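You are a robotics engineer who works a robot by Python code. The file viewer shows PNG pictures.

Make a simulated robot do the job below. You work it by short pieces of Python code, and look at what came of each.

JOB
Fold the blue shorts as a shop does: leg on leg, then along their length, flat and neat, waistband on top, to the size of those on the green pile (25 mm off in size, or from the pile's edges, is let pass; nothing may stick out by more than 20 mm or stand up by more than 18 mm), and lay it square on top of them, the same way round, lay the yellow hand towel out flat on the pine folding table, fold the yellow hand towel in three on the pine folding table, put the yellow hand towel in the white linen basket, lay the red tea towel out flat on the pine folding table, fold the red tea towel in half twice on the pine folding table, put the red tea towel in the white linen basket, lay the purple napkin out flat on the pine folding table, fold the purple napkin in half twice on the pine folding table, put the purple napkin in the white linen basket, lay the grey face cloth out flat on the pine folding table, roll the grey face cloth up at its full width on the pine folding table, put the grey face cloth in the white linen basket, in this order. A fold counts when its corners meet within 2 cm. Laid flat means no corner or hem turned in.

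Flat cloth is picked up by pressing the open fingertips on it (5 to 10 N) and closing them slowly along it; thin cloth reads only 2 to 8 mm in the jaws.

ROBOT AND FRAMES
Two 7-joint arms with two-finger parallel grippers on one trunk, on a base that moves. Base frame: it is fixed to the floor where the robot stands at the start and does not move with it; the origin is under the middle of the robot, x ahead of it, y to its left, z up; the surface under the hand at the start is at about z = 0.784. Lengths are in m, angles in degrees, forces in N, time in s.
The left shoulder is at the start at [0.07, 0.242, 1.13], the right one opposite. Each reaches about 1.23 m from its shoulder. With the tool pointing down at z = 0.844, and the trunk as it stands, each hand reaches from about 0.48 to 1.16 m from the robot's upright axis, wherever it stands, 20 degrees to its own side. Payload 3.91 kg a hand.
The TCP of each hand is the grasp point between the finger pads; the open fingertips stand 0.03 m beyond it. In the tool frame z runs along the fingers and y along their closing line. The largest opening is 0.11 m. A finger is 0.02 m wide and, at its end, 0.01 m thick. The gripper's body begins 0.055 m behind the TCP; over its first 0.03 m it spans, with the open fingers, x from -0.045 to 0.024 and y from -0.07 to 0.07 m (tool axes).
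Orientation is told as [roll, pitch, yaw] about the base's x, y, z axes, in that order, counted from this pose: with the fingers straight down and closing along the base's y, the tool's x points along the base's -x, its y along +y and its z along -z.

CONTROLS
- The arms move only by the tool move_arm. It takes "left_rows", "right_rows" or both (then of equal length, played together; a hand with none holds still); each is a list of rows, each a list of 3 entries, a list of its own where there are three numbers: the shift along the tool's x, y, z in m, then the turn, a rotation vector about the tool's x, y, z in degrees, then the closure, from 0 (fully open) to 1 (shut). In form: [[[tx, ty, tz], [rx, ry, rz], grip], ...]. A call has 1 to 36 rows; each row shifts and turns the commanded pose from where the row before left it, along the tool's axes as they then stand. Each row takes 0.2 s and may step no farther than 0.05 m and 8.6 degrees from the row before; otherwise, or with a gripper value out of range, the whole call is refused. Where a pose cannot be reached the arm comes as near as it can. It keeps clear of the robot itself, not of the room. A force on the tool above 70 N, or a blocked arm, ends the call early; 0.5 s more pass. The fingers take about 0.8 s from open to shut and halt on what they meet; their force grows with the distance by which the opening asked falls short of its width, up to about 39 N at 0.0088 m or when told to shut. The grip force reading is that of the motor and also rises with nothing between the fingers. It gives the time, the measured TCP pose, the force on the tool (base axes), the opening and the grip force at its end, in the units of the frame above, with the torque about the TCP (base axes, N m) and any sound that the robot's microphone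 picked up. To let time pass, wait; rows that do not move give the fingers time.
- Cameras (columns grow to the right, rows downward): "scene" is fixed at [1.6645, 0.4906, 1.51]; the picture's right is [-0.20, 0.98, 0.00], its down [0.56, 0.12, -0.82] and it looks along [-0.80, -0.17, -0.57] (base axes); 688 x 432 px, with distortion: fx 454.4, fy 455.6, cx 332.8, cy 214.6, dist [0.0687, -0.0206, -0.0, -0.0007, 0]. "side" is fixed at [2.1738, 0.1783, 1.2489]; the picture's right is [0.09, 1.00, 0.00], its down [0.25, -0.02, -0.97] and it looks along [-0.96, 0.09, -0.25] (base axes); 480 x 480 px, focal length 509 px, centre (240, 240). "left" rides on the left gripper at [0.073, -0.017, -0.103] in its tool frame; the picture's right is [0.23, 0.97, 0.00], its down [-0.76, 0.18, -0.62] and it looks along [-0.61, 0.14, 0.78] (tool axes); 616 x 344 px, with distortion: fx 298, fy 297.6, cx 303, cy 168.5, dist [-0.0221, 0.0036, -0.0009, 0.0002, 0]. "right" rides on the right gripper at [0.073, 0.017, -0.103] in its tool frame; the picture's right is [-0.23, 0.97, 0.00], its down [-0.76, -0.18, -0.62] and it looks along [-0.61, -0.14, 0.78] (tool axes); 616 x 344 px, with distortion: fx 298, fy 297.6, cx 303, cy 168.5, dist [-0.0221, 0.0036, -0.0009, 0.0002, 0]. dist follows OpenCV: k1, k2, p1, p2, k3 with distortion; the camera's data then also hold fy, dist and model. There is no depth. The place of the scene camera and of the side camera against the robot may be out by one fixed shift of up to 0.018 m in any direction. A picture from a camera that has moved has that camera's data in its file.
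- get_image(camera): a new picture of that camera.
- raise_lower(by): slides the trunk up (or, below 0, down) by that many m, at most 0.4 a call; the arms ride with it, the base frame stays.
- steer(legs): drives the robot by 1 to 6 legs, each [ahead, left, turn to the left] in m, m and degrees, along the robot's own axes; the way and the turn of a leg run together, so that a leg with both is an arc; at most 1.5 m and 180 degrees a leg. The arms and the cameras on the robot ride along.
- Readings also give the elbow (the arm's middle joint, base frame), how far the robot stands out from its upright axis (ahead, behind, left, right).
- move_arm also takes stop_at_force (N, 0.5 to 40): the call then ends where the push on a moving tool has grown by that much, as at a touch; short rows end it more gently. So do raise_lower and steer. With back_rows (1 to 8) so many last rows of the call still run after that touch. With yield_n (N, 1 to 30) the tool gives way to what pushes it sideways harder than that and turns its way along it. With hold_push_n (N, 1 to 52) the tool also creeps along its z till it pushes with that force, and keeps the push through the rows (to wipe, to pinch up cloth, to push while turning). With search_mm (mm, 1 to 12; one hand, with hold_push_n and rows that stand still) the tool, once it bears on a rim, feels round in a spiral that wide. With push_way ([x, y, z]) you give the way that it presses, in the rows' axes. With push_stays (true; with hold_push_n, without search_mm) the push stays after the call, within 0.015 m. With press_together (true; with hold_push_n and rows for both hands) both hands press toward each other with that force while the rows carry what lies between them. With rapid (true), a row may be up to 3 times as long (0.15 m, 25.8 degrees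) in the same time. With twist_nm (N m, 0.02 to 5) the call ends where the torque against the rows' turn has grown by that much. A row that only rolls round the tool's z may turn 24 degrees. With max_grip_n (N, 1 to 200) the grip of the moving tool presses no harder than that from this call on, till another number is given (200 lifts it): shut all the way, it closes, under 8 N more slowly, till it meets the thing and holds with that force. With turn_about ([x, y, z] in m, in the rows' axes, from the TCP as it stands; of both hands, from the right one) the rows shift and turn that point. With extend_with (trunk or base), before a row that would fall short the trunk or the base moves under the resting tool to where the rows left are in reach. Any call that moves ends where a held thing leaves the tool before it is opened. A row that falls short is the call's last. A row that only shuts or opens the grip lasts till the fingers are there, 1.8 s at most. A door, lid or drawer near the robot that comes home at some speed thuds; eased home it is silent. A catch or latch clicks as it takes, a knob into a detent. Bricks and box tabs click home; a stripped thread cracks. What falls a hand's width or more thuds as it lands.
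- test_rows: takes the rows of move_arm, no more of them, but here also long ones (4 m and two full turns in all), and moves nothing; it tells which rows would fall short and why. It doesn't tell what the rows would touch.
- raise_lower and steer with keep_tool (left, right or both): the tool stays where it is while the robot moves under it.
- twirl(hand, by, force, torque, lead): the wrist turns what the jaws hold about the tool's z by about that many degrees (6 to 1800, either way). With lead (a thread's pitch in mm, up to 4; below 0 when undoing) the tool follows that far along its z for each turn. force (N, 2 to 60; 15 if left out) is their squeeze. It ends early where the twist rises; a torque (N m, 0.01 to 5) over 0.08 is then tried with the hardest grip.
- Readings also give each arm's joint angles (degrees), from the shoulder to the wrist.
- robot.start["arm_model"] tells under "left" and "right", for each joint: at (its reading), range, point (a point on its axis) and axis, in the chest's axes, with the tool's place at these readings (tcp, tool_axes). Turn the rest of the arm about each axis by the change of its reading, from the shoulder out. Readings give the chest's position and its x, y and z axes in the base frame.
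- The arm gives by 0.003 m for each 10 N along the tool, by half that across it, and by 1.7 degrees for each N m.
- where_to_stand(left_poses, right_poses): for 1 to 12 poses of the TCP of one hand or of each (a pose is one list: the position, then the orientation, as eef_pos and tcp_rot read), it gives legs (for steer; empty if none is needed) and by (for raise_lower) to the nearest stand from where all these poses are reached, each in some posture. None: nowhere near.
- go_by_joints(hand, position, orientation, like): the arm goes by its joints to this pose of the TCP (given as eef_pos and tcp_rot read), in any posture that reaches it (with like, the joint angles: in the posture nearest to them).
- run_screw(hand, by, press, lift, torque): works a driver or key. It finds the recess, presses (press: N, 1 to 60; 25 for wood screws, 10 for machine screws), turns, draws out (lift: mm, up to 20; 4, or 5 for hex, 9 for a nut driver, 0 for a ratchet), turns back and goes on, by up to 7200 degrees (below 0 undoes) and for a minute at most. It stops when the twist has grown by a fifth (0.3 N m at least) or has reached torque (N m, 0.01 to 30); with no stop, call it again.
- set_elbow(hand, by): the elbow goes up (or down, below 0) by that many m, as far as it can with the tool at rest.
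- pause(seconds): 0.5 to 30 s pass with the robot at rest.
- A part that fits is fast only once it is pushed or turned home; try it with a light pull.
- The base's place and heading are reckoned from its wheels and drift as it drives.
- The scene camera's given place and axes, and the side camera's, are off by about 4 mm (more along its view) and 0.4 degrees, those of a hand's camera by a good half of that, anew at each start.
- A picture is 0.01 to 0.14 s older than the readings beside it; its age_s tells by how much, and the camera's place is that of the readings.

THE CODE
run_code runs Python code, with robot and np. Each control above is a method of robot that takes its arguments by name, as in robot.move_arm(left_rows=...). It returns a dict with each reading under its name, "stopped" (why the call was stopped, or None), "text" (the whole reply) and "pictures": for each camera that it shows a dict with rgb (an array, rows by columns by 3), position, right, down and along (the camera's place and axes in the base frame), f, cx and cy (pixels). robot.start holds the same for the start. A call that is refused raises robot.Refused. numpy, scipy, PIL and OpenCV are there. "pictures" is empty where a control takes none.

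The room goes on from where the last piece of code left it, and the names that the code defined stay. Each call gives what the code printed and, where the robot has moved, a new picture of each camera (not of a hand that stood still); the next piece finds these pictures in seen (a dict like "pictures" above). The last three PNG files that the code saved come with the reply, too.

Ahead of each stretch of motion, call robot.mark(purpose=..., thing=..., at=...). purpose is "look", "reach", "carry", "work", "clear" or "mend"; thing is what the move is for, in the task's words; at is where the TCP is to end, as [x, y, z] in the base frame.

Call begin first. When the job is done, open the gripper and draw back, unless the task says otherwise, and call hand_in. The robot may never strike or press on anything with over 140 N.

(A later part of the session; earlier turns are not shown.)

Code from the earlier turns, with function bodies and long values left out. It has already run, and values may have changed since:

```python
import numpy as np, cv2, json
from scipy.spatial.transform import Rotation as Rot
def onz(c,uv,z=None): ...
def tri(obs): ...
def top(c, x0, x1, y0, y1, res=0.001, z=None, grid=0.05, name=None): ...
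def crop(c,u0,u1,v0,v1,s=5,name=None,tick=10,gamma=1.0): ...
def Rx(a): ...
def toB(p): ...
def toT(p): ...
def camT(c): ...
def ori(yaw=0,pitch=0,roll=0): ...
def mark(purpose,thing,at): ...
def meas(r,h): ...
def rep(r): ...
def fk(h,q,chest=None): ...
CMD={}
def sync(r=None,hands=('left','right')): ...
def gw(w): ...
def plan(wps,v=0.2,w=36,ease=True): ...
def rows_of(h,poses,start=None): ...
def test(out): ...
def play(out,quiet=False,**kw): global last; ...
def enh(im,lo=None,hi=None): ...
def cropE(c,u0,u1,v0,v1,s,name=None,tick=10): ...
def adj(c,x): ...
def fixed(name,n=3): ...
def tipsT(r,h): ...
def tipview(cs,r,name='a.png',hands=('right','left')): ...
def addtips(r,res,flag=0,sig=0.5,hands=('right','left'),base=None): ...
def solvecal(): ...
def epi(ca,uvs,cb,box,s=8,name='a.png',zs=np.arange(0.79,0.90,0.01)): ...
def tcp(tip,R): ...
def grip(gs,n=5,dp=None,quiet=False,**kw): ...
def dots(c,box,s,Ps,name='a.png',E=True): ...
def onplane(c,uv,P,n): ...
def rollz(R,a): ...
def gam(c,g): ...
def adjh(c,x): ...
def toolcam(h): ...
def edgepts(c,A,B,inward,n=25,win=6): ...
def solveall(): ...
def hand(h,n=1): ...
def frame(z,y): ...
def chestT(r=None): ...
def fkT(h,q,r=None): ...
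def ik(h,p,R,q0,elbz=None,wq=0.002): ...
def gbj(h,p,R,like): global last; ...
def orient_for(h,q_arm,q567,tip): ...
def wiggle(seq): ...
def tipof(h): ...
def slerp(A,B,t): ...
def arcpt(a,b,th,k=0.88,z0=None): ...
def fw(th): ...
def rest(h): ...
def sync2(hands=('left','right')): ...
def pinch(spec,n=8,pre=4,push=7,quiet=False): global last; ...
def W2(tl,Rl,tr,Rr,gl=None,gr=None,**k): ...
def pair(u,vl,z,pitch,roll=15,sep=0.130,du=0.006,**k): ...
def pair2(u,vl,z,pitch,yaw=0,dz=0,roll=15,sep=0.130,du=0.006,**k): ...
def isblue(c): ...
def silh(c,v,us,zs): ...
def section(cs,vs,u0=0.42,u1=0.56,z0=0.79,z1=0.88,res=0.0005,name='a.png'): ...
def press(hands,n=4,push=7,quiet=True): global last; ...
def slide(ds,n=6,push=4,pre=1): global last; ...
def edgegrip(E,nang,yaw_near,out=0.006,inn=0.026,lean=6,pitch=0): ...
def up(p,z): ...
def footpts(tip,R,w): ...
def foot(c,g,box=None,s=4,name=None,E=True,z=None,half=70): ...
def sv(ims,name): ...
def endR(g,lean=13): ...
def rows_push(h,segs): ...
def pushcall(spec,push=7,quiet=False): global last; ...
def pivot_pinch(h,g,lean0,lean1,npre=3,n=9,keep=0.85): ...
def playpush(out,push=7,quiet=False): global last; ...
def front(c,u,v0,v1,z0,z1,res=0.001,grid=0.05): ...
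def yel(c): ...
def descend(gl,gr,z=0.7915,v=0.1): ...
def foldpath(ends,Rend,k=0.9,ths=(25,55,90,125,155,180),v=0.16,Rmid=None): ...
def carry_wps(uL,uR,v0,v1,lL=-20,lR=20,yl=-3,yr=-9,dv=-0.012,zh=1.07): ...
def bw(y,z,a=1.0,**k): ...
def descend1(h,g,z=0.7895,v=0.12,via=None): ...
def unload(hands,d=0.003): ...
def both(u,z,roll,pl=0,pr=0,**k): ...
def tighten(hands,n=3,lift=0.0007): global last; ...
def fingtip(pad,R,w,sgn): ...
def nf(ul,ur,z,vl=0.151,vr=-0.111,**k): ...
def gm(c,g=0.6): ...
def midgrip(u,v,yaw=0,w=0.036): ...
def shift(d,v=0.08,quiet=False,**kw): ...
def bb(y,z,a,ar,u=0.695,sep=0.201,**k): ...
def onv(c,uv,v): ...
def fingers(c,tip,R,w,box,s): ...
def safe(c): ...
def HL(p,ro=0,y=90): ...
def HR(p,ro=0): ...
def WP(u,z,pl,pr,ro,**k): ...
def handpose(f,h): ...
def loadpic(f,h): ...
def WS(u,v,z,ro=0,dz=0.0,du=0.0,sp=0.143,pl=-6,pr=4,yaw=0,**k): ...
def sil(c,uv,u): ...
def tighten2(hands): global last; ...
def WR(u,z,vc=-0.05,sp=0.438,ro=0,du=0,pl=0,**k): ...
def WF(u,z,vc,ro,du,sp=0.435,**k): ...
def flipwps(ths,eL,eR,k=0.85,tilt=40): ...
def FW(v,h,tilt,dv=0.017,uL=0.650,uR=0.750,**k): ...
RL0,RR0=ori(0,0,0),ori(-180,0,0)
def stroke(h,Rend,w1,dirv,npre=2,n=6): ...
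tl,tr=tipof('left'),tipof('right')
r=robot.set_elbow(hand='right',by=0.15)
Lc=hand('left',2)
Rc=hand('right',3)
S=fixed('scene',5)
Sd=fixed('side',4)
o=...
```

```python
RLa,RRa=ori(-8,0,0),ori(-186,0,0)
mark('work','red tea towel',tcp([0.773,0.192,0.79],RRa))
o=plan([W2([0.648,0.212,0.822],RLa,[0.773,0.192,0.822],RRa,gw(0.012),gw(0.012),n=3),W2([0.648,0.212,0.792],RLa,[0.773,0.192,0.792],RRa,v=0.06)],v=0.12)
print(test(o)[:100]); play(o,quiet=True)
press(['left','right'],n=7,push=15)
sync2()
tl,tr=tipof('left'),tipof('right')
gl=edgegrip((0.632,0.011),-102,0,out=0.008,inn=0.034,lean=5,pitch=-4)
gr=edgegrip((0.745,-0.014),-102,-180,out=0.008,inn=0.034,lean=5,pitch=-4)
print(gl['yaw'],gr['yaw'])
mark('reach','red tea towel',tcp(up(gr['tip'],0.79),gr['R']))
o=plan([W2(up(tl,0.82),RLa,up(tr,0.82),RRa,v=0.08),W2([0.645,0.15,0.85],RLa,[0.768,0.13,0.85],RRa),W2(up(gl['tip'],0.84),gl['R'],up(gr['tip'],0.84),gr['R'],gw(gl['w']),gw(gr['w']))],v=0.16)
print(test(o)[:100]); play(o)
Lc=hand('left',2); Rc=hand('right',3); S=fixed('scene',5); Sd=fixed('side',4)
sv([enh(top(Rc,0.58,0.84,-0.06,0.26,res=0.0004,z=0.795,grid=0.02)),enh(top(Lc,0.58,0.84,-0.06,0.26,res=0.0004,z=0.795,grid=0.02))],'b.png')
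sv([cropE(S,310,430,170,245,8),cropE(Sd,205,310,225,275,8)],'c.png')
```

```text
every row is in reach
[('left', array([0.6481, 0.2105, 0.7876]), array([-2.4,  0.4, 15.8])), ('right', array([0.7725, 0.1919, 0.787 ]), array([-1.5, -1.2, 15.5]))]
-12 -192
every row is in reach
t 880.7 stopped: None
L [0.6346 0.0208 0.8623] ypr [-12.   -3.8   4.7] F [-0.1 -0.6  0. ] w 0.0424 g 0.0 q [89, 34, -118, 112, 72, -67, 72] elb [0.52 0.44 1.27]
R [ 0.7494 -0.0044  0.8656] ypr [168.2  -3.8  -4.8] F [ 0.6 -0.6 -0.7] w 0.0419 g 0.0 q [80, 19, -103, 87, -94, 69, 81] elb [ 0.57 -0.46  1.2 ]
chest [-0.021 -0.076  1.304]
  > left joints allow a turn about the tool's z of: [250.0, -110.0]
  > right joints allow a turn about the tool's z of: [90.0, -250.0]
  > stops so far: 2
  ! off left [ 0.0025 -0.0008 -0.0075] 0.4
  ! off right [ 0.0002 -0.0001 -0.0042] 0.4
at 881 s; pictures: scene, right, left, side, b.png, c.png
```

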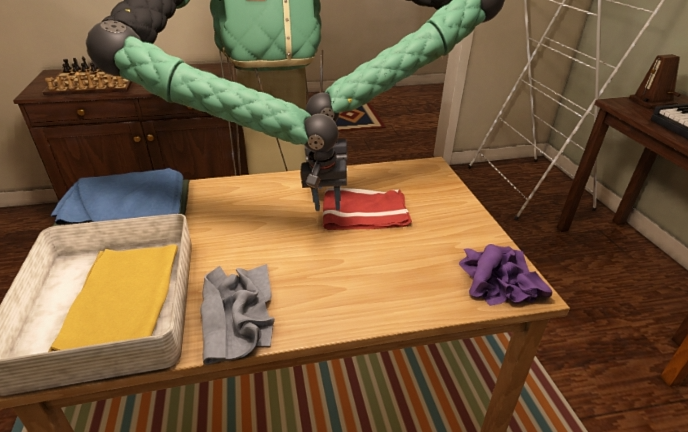

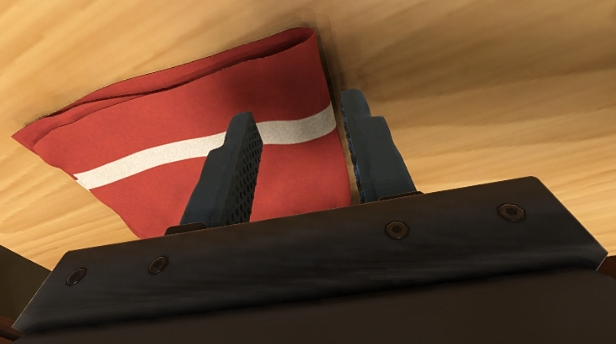

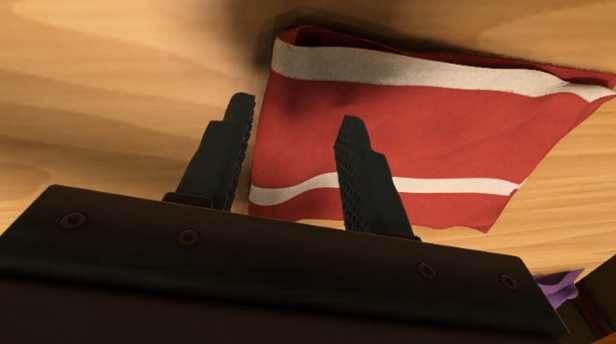

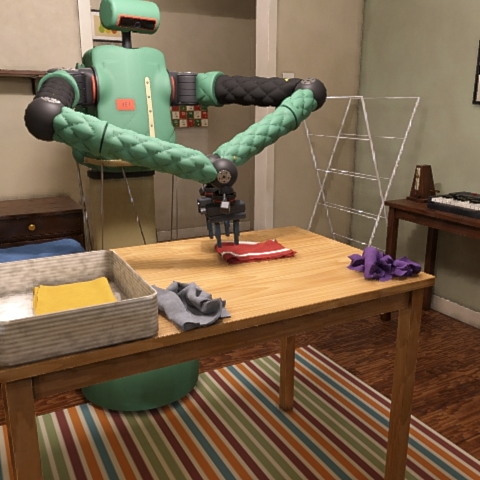

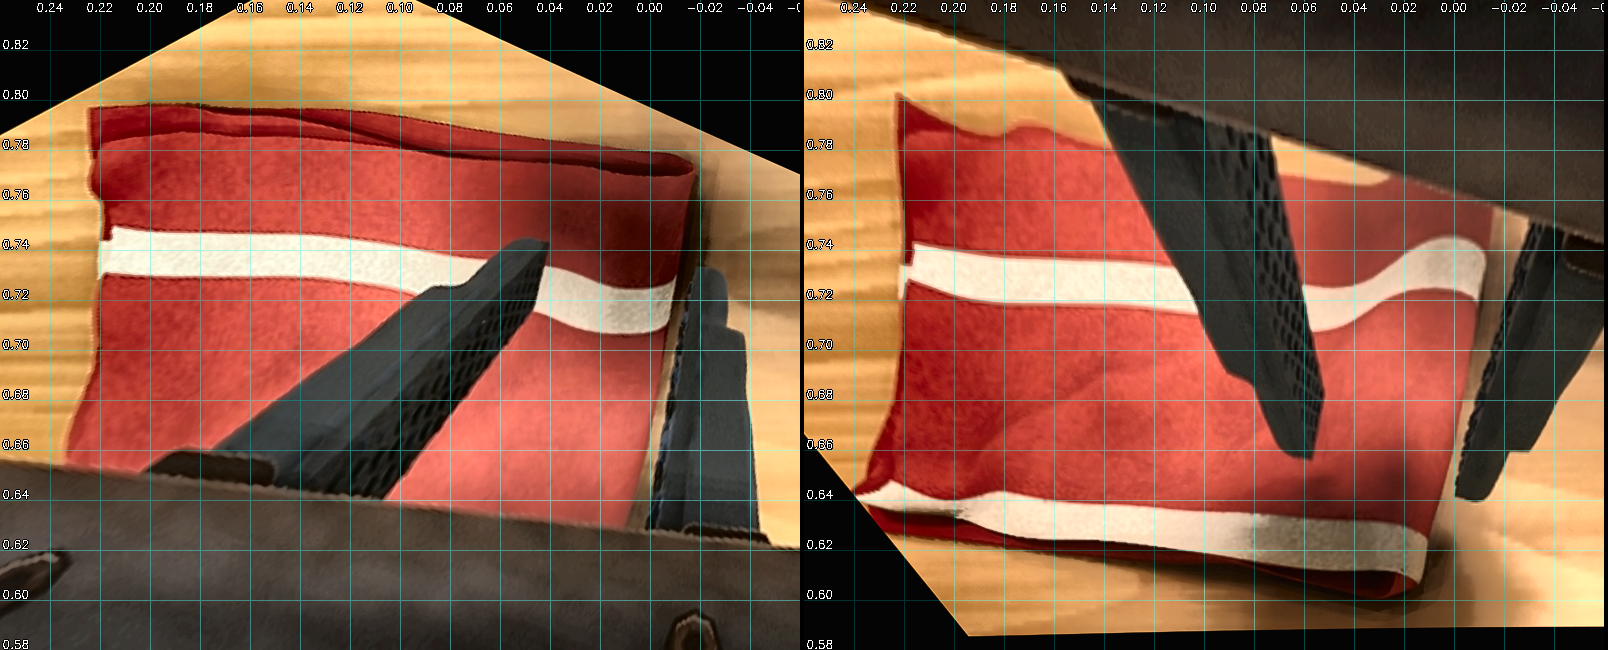

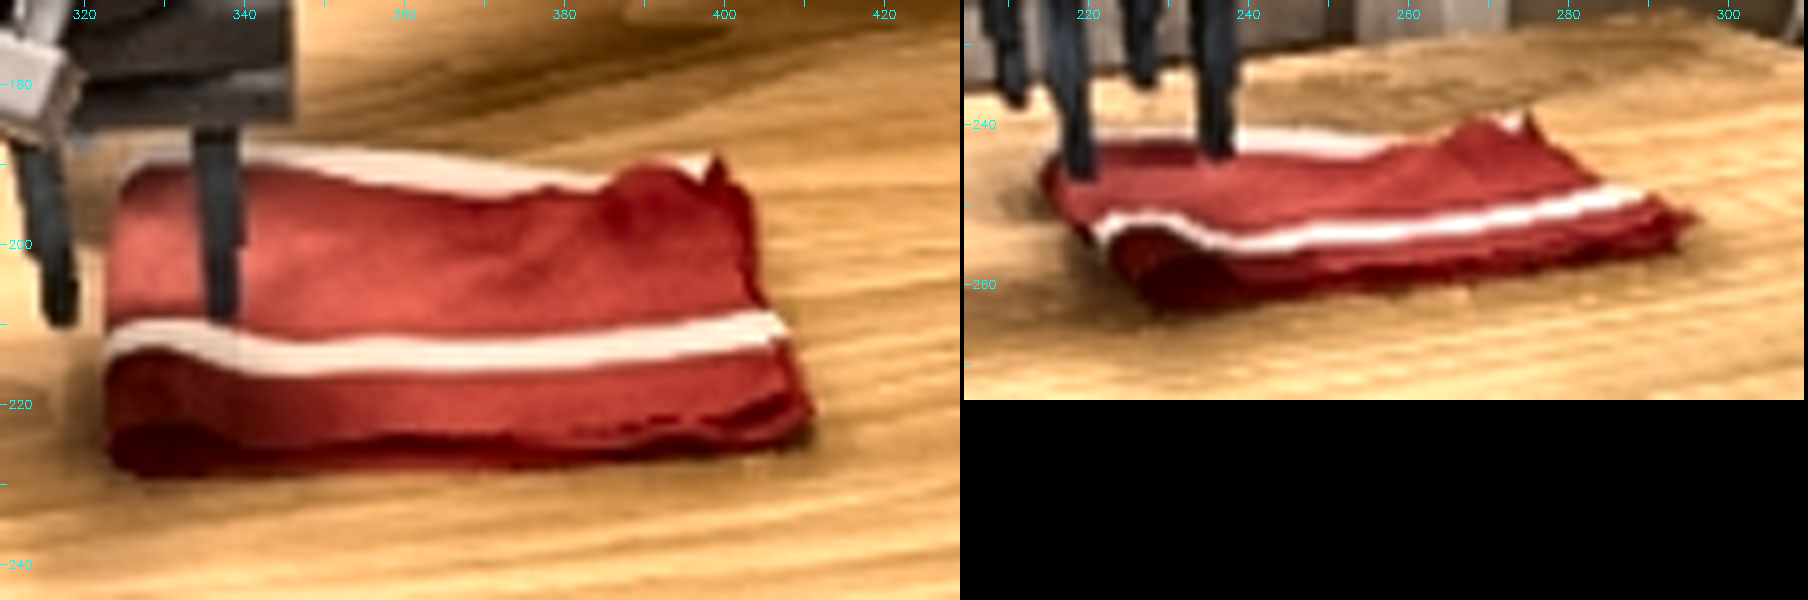

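```python
sync2()
o=descend(gl,gr,z=0.790)
play(o,quiet=True)
press(['left','right'],n=3,push=8)
pl=pivot_pinch('left',gl,5,8,npre=1,n=9,keep=0.85); pr=pivot_pinch('right',gr,5,8,npre=1,n=9,keep=0.85)
r=playpush({'left':pl,'right':pr},push=8)
Lc=hand('left',2); Rc=hand('right',2)
sv([cropE(Lc,200,420,20,200,4),cropE(Rc,200,420,20,200,4)],'b.png')
```

```text
[('left', array([0.6365, 0.0246, 0.787 ]), array([-1.4,  1.3,  8.7])), ('right', array([ 0.7477, -0.0014,  0.7875]), array([-1.3, -0.8, 10.4]))]
t 885.8 stopped: None
L [0.6372 0.0367 0.8166] ypr [-12.1  -4.8   8.2] F [-0.4 -1.6  7.2] w 0.008 g 31.2 q [86, 33, -121, 110, 67, -67, 73] elb [0.52 0.44 1.25]
R [0.7531 0.011  0.8151] ypr [168.4  -3.9  -8.3] F [-1.1 -1.8  7.3] w 0.0124 g 37.3 q [76, 18, -104, 83, -96, 64, 79] elb [ 0.56 -0.45  1.17]
chest [-0.022 -0.077  1.303]
  > left joints allow a turn about the tool's z of: [250.0, -110.0]
  > right joints allow a turn about the tool's z of: [90.0, -250.0]
  > stops so far: 2
left tip [0.6405 0.0404 0.787 ]
right tip [0.752  0.0156 0.7855]
at 886 s; pictures: scene, right, left, side, b.png
```

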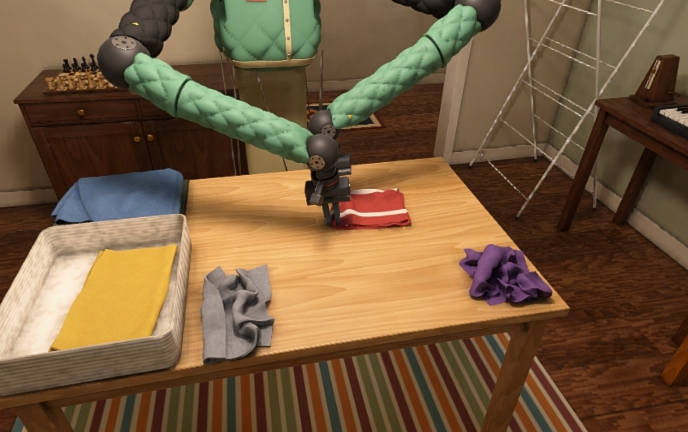

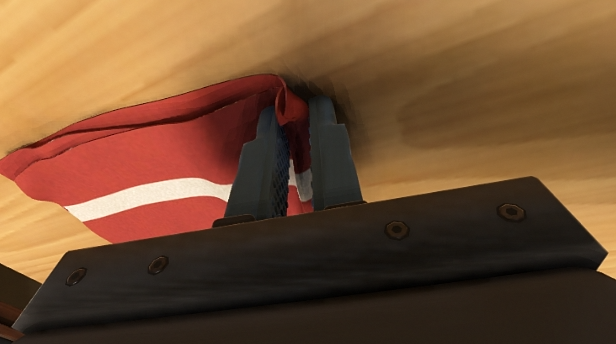

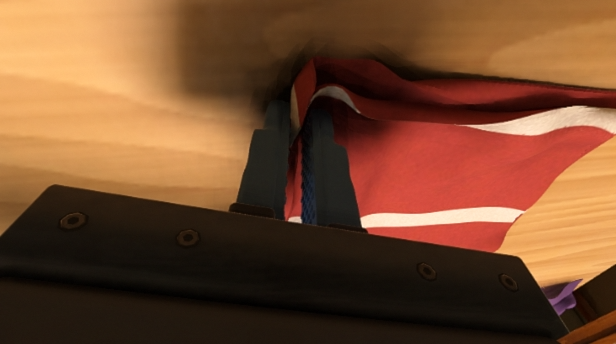

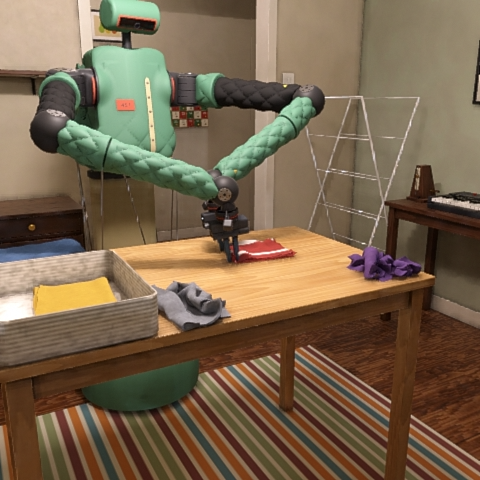

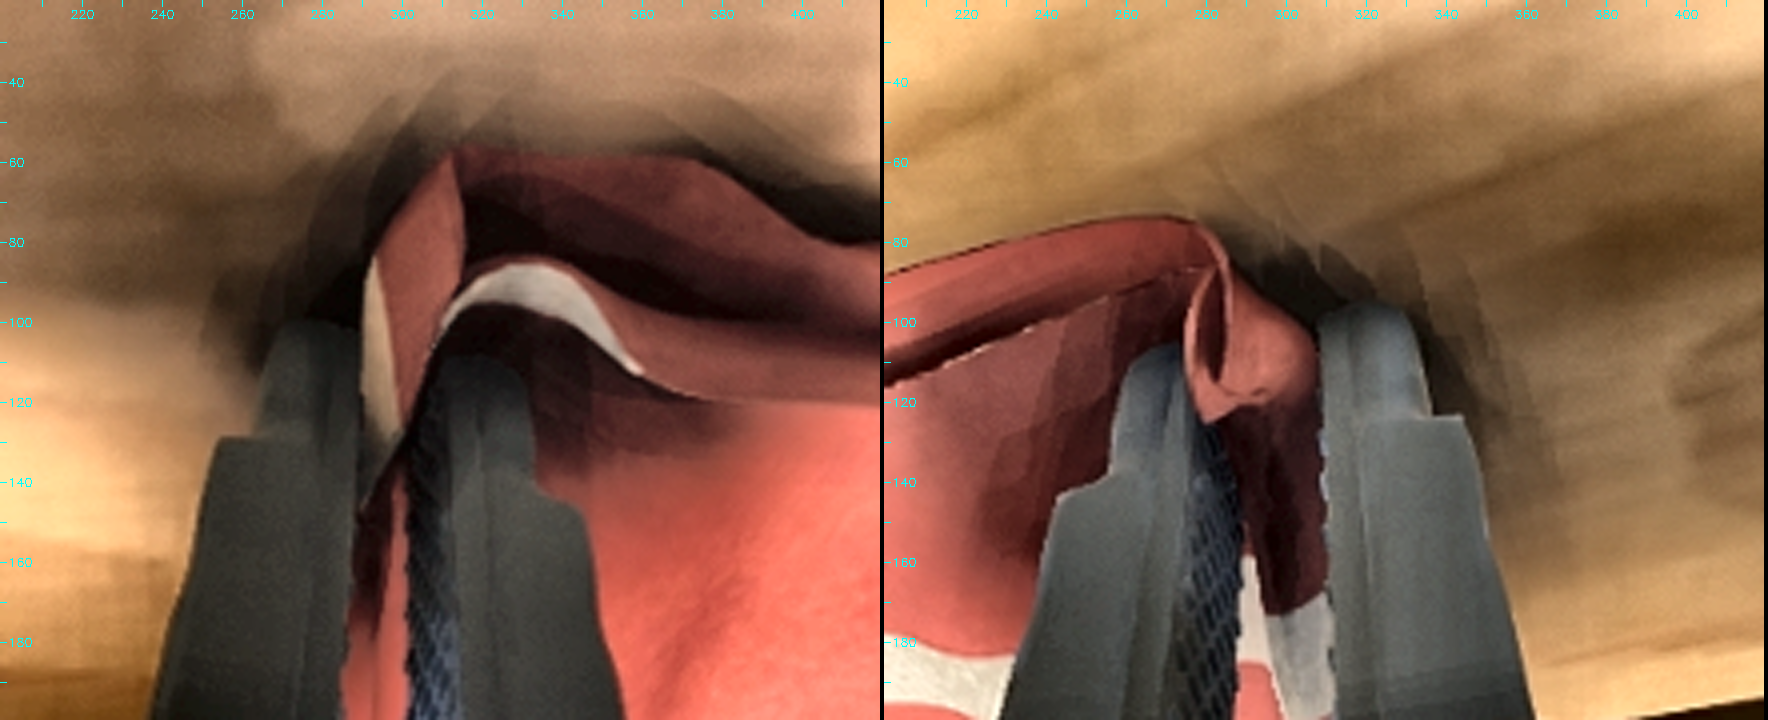

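```python
sync2()
def PK(u,v,z,psi,tilt,sep=0.114,pl=-4,g=1.0,**k):
    d=np.array([np.cos(np.radians(psi+90)),np.sin(np.radians(psi+90)),0]); c=np.array([u,v,z])
    return W2(c+d*sep/2,ori(psi-90,pl,tilt),c-d*sep/2,ori(psi-270,pl,-tilt),g,g,**k)
print(tipof('left'),tipof('right'),np.linalg.norm(tipof('left')-tipof('right')))
w1=[PK(0.70,0.045,0.85,78,6),PK(0.715,0.075,0.96,78,4),PK(0.74,0.04,1.07,72,5),PK(0.84,-0.20,1.115,42,18),PK(0.97,-0.44,1.115,8,34),PK(1.0,-0.478,1.06,0,38)]
w2=[PK(1.0,-0.478,1.015,0,38),PK(0.965,-0.478,0.965,0,36),PK(0.89,-0.478,0.88,0,26),PK(0.838,-0.478,0.826,0,14)]
o=plan(w1+w2,v=0.2); print(len(o['left']),test(o)[:600])
```

```text
[0.63915744 0.04056309 0.78774441] [0.7514269  0.01481227 0.78605829] 0.1151971269920944
32 every row is in reach
at 886 s; pictures: scene, side
```

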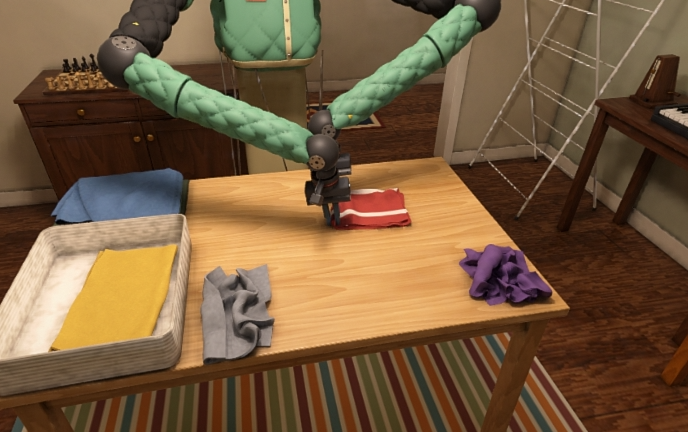

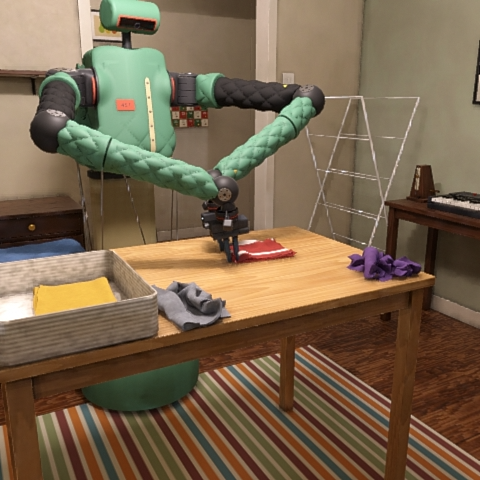

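```python
mark('carry','red tea towel',tcp([0.838,-0.535,0.826],ori(-270,-4,-14)))
o=plan(w1,v=0.18,w=30); play(o)
S=fixed('scene',4); Sd=fixed('side',4)
sv([cropE(S,20,230,100,380,3),cropE(Sd,0,200,130,380,3)],'c.png')
```

```text
t 891.7 stopped: None
L [ 0.9875 -0.4199  1.0765] ypr [-89.8  -3.9  37.6] F [ 0.  -2.4  0.3] w 0.0034 g 36.3 q [93, -17, -110, 40, 74, -57, -20] elb [ 0.56 -0.02  1.31]
R [ 0.9777 -0.5367  1.0808] ypr [ 89.8  -4.  -38. ] F [ 0.2  2.2 -0.6] w 0.0108 g 31.7 q [87, 54, -93, 80, -109, 50, 126] elb [ 0.41 -0.73  1.28]
chest [-0.02  -0.083  1.304]
  > left joints allow a turn about the tool's z of: [150.0, -200.0]
  > right joints allow a turn about the tool's z of: [50.0, -300.0]
  > stops so far: 2
  ! off left [ 0.0059 -0.0006 -0.0071] 0.4
  ! off right [-0.0038 -0.     -0.0028] 0.2
at 893 s; pictures: scene, right, left, side, c.png
```

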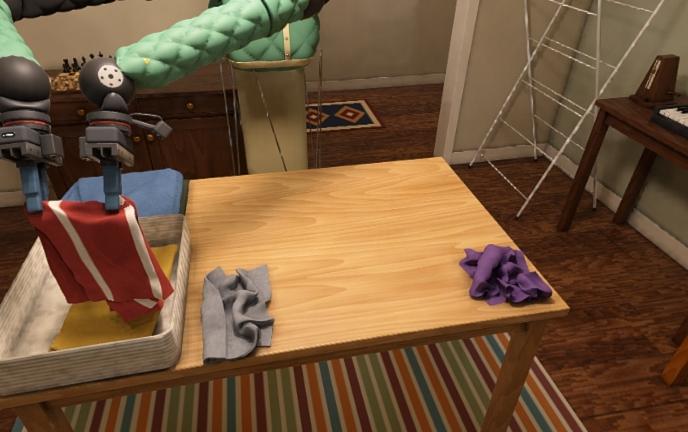

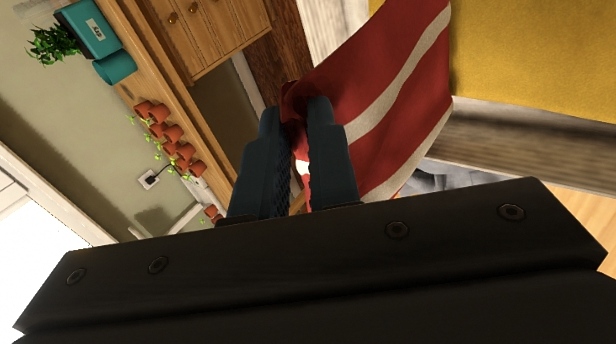

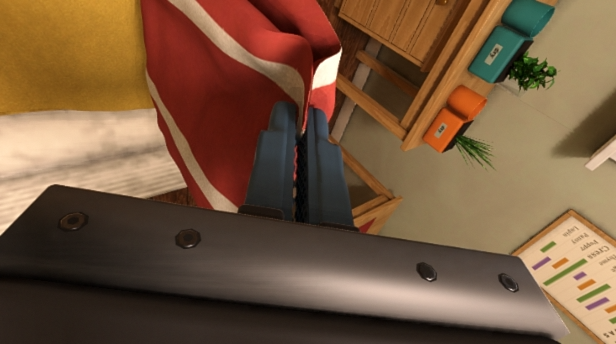

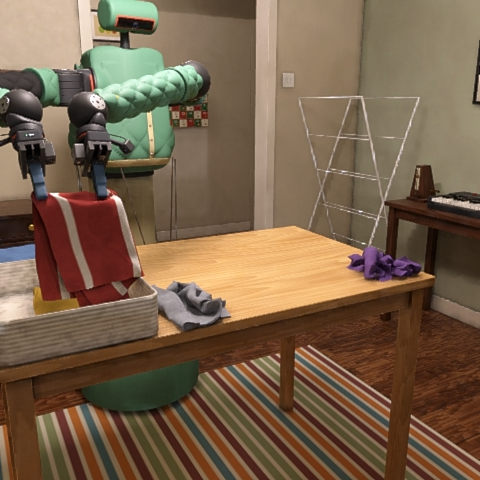

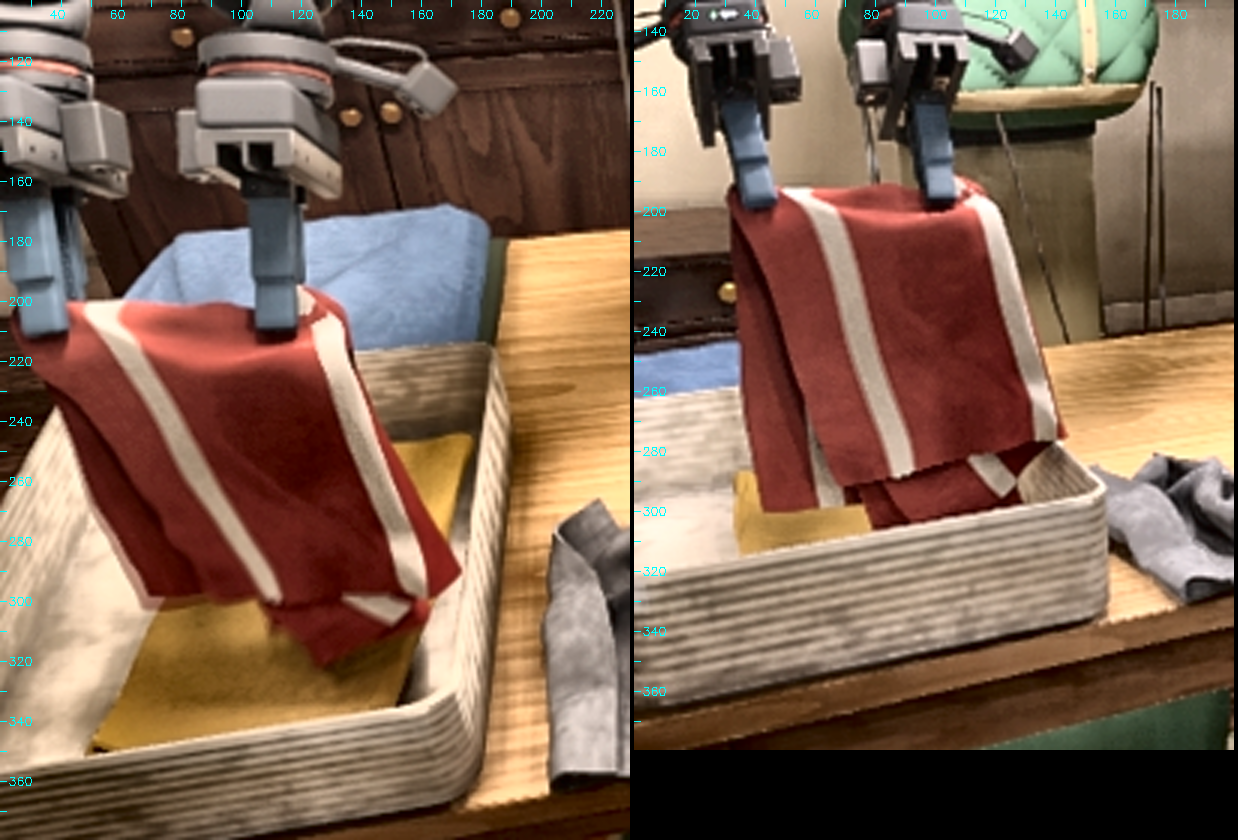

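```python
S=fixed('scene',6); Sd=fixed('side',6); Lc=hand('left',2); Rc=hand('right',2)
sv([crop(S,20,190,185,335,6,gamma=0.7),crop(Sd,20,160,180,320,6,gamma=0.7)],'c.png')
sv([crop(Lc,120,420,0,240,3,gamma=0.7),crop(Rc,230,530,0,240,3,gamma=0.7)],'b.png')
for nm,a,b in [('L4 stripe corner',(173,291),(143.5,275.5)),('L4 hem corner',(84,298),(66,291)),('L1 hem corner',(68,303),(42,300)),('inner corner',(127,322),(80,306)),('inner stripe',(152,305),(124,294))]:
    print(nm,tri([(S,a),(Sd,b)]))
```

```text
L4 stripe corner (array([ 1.04310736, -0.34766144,  0.88226891]), [[0.3, 0.3], [-0.3, -0.2]])
L4 hem corner (array([ 1.01926132, -0.50988138,  0.86825619]), [[1.8, 1.4], [-1.5, -1.3]])
L1 hem corner (array([ 0.99676339, -0.55350271,  0.84487917]), [[-0.1, -0.1], [0.1, 0.1]])
inner corner (array([ 1.01604358, -0.46668887,  0.81024694]), [[-8.1, -5.9], [7.4, 5.3]])
inner stripe (array([ 1.03738307, -0.39245017,  0.84619889]), [[1.0, 0.8], [-0.9, -0.7]])
at 893 s; pictures: c.png, b.png
```

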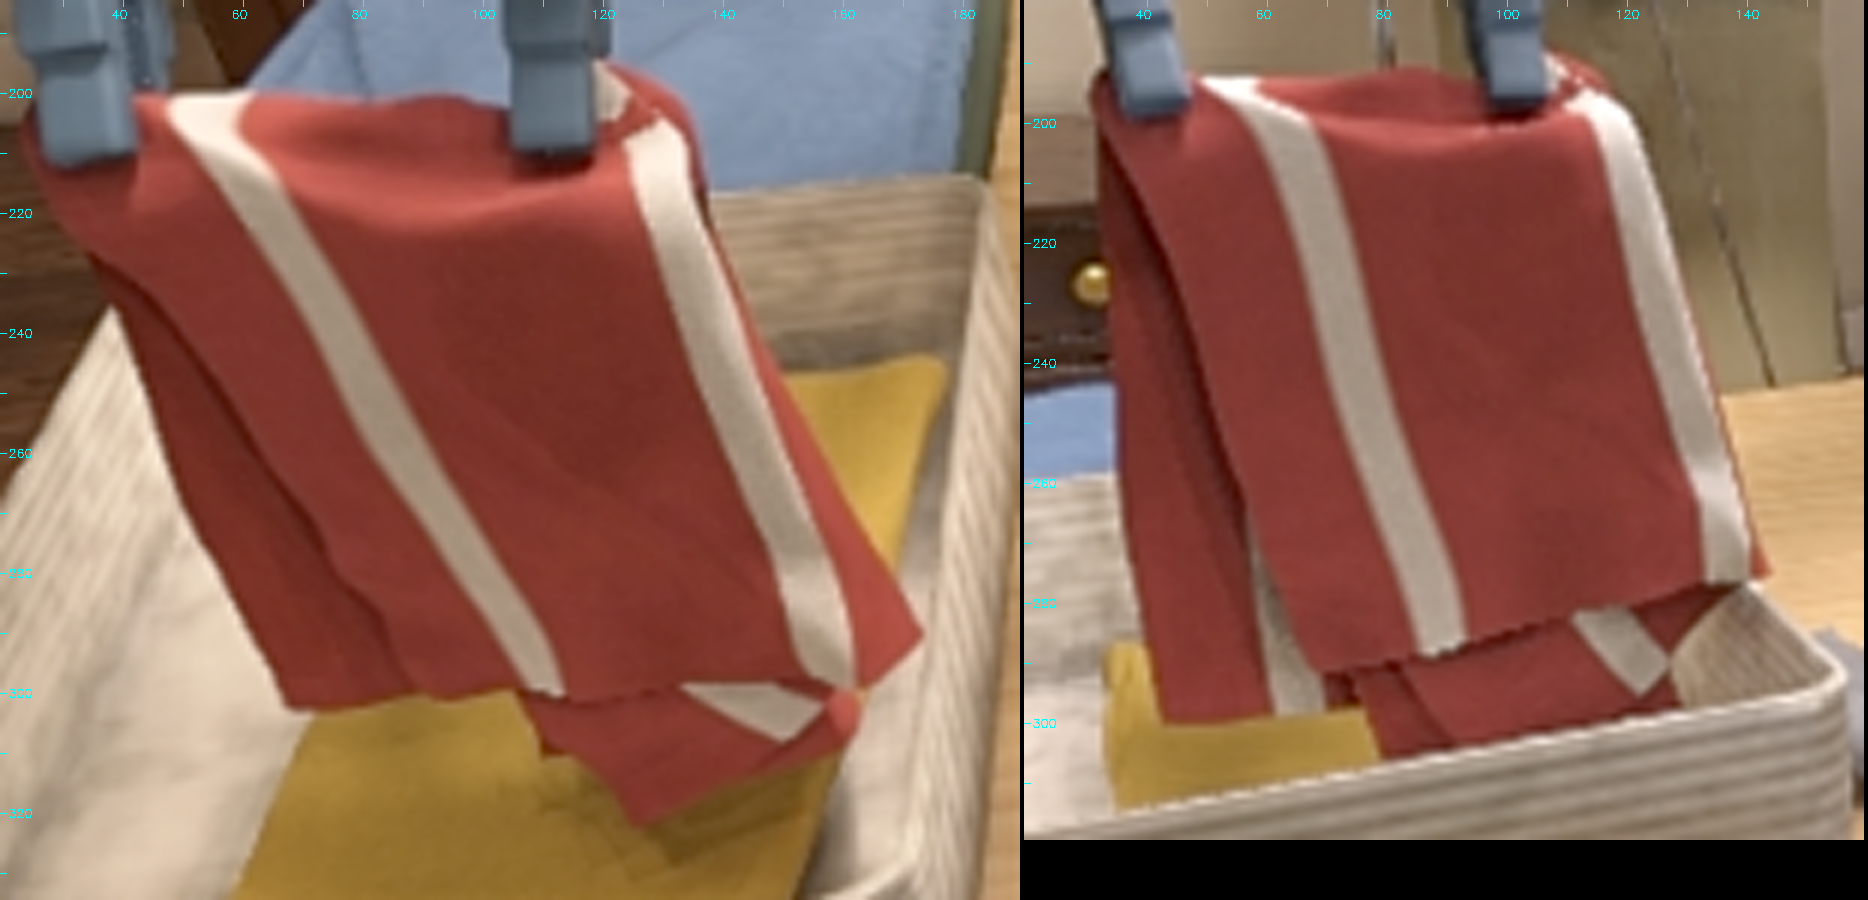

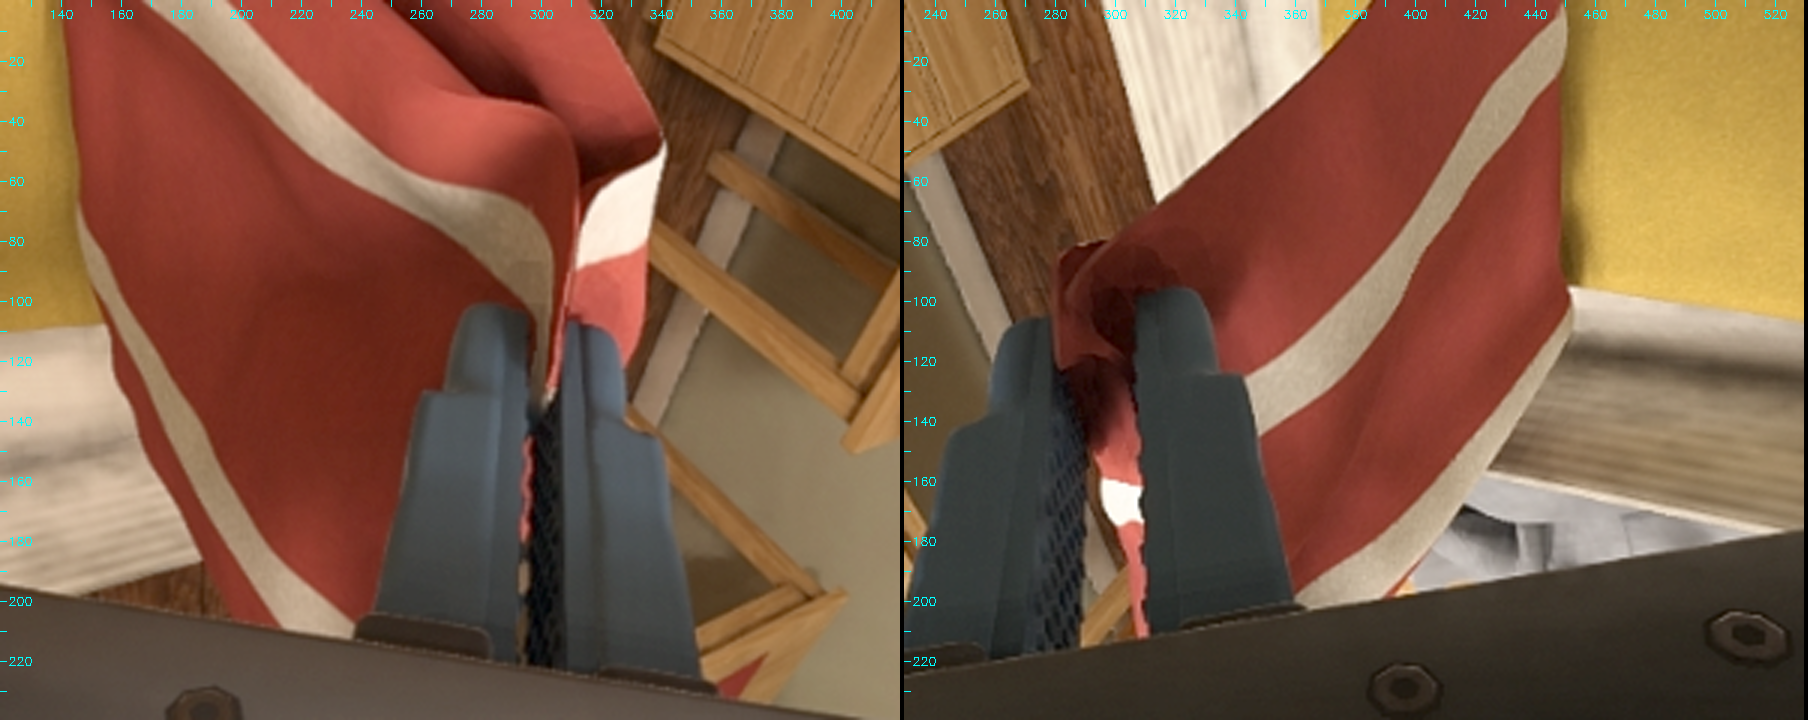

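```python
sync2()
def PK2(u,v,z,psi,tilt,phi,sep=0.112,pl=-4,g=1.0,**k):
    d=np.array([np.cos(np.radians(psi+90)),np.sin(np.radians(psi+90)),0])*np.cos(np.radians(phi))+np.array([0,0,np.sin(np.radians(phi))]); c=np.array([u,v,z])
    ax=np.array([np.cos(np.radians(psi)),np.sin(np.radians(psi)),0]); Q=Rot.from_rotvec(ax*np.radians(phi)).as_matrix()
    return W2(c+d*sep/2,Q@ori(psi-90,pl,tilt),c-d*sep/2,Q@ori(psi-270,pl,-tilt),g,g,**k)
mark('mend','red tea towel',tcp([0.90,-0.05,1.06],ori(-270,0,-10)))
o=plan([PK2(0.985,-0.478,1.14,0,34,0),PK2(0.93,-0.28,1.15,0,24,8),PK2(0.90,0.0,1.075,0,12,24)],v=0.18)
t=test(o); print(t[:300])
if t.startswith('every'):
    play(o)
    S=fixed('scene',6); Sd=fixed('side',6)
    sv([crop(S,250,430,110,290,5,gamma=0.7),crop(Sd,160,310,130,290,5,gamma=0.7)],'c.png')
```

```text
every row is in reach
t 897.2 stopped: None
L [0.8968 0.0428 1.1261] ypr [-90.1  20.1  11.9] F [ 0.4 -1.  -0.9] w 0.0029 g 35.8 q [105, 23, -115, 83, 85, -83, -34] elb [0.55 0.35 1.43]
R [ 0.8916 -0.0641  1.0777] ypr [ 89.8 -27.7 -11.7] F [ 0.1  0.9 -0.1] w 0.0109 g 32.1 q [84, 28, -88, 84, -90, 59, 147] elb [ 0.55 -0.54  1.25]
chest [-0.019 -0.077  1.312]
  > left joints allow a turn about the tool's z of: [130.0, -200.0]
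  > right joints allow a turn about the tool's z of: [20.0, -320.0]
  > stops so far: 2
  ! off left [0.0031 0.0017 0.0007] 0.2
at 898 s; pictures: scene, right, left, side, c.png
```

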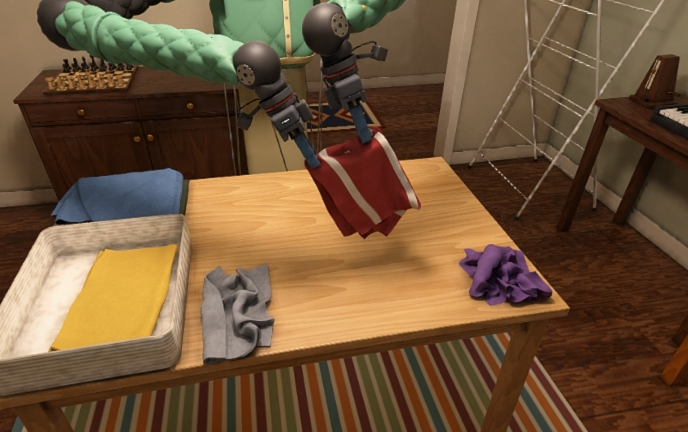

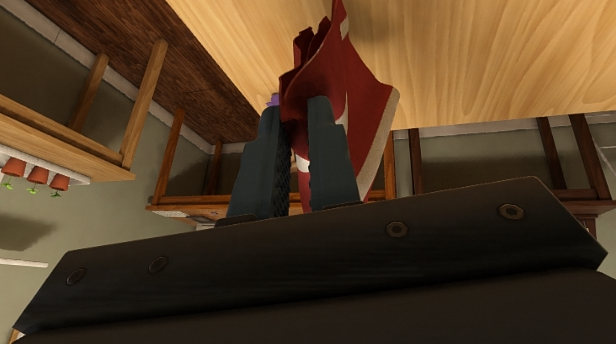

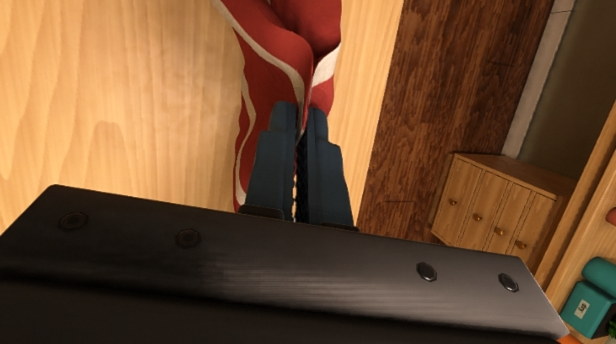

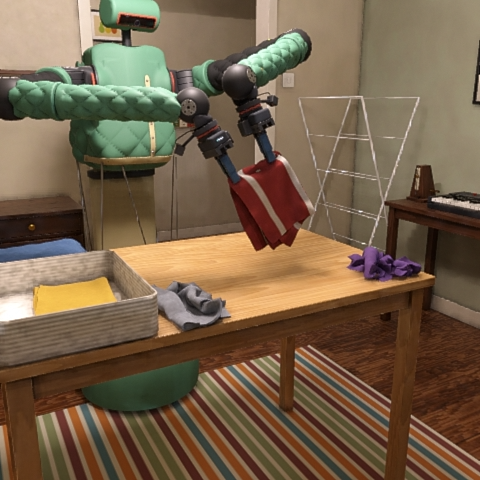

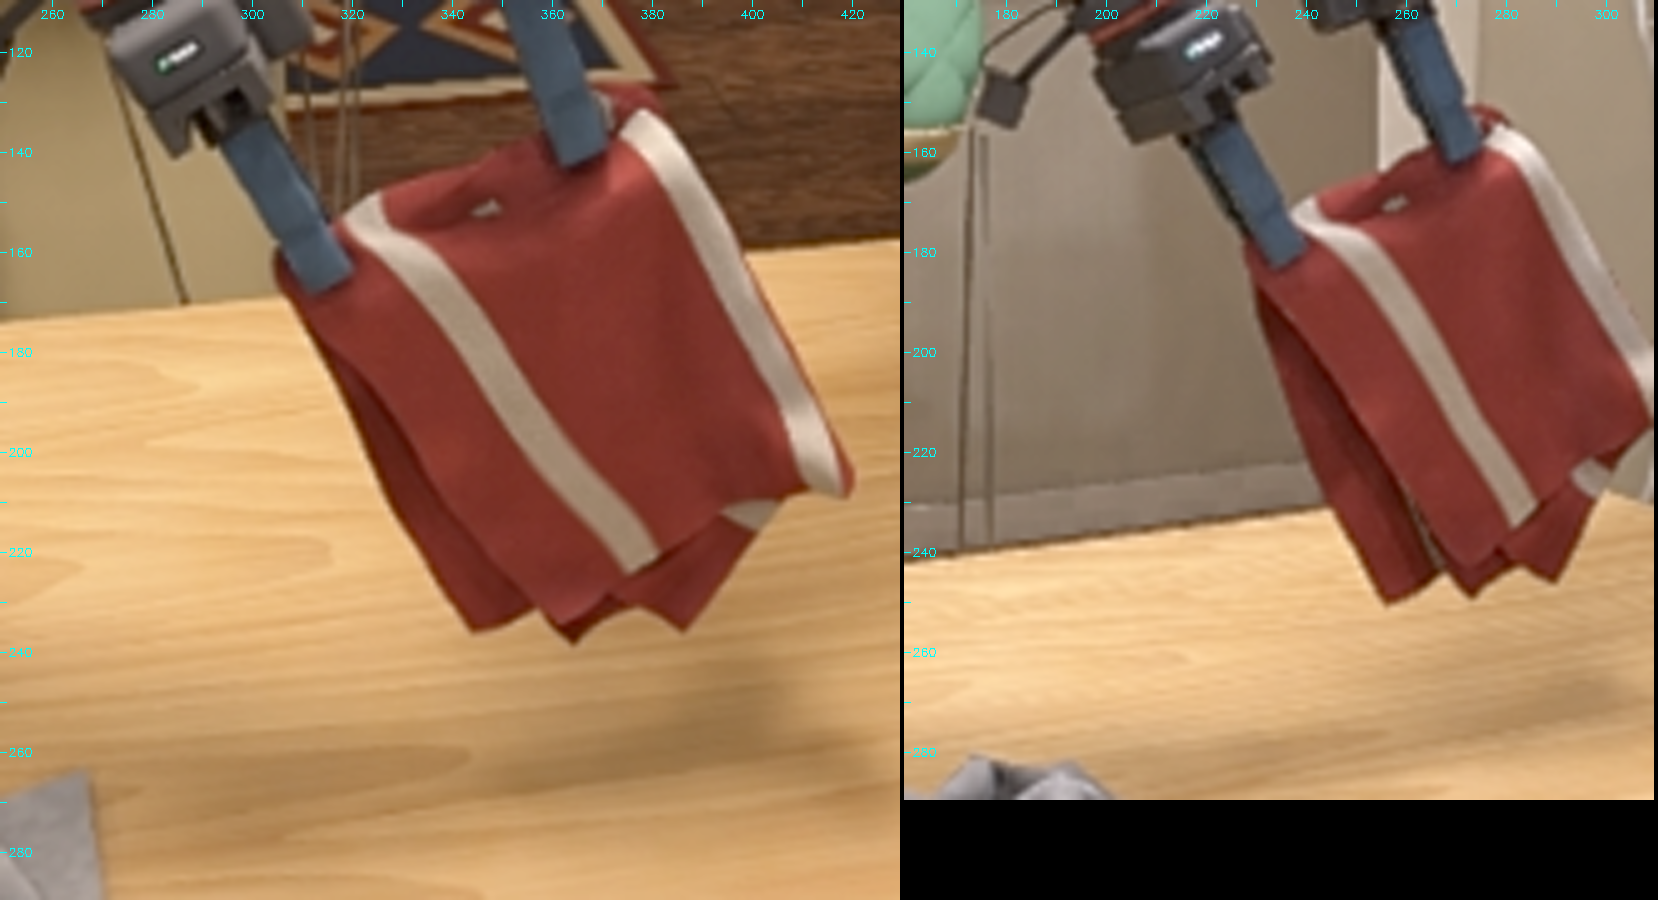

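```python
o=plan([PK2(0.90,-0.03,1.045,0,10,42)],v=0.1,w=25)
t=test(o); print(t[:300])
if t.startswith('every'):
    play(o)
    S=fixed('scene',6); Sd=fixed('side',6)
    sv([crop(S,250,450,110,290,5,gamma=0.7),crop(Sd,170,330,130,290,5,gamma=0.7)],'c.png')
```

```text
every row is in reach
t 900.7 stopped: None
L [ 0.8966 -0.003   1.1064] ypr [-89.8  38.4  10. ] F [ 0.8 -0.4 -0.6] w 0.0035 g 35.7 q [105, 12, -121, 76, 83, -95, -33] elb [0.58 0.24 1.43]
R [ 0.8948 -0.0915  1.0283] ypr [ 89.7 -46.   -9.7] F [-0.   0.2  0.5] w 0.0109 g 31.8 q [72, 32, -80, 83, -78, 49, 133] elb [ 0.51 -0.58  1.17]
chest [-0.019 -0.079  1.31 ]
  > left joints allow a turn about the tool's z of: [140.0, -210.0]
  > right joints allow a turn about the tool's z of: [40.0, -300.0]
  > stops so far: 2
  ! off left [0.0018 0.0036 0.0006] 0.4
at 901 s; pictures: scene, right, left, side, c.png
```

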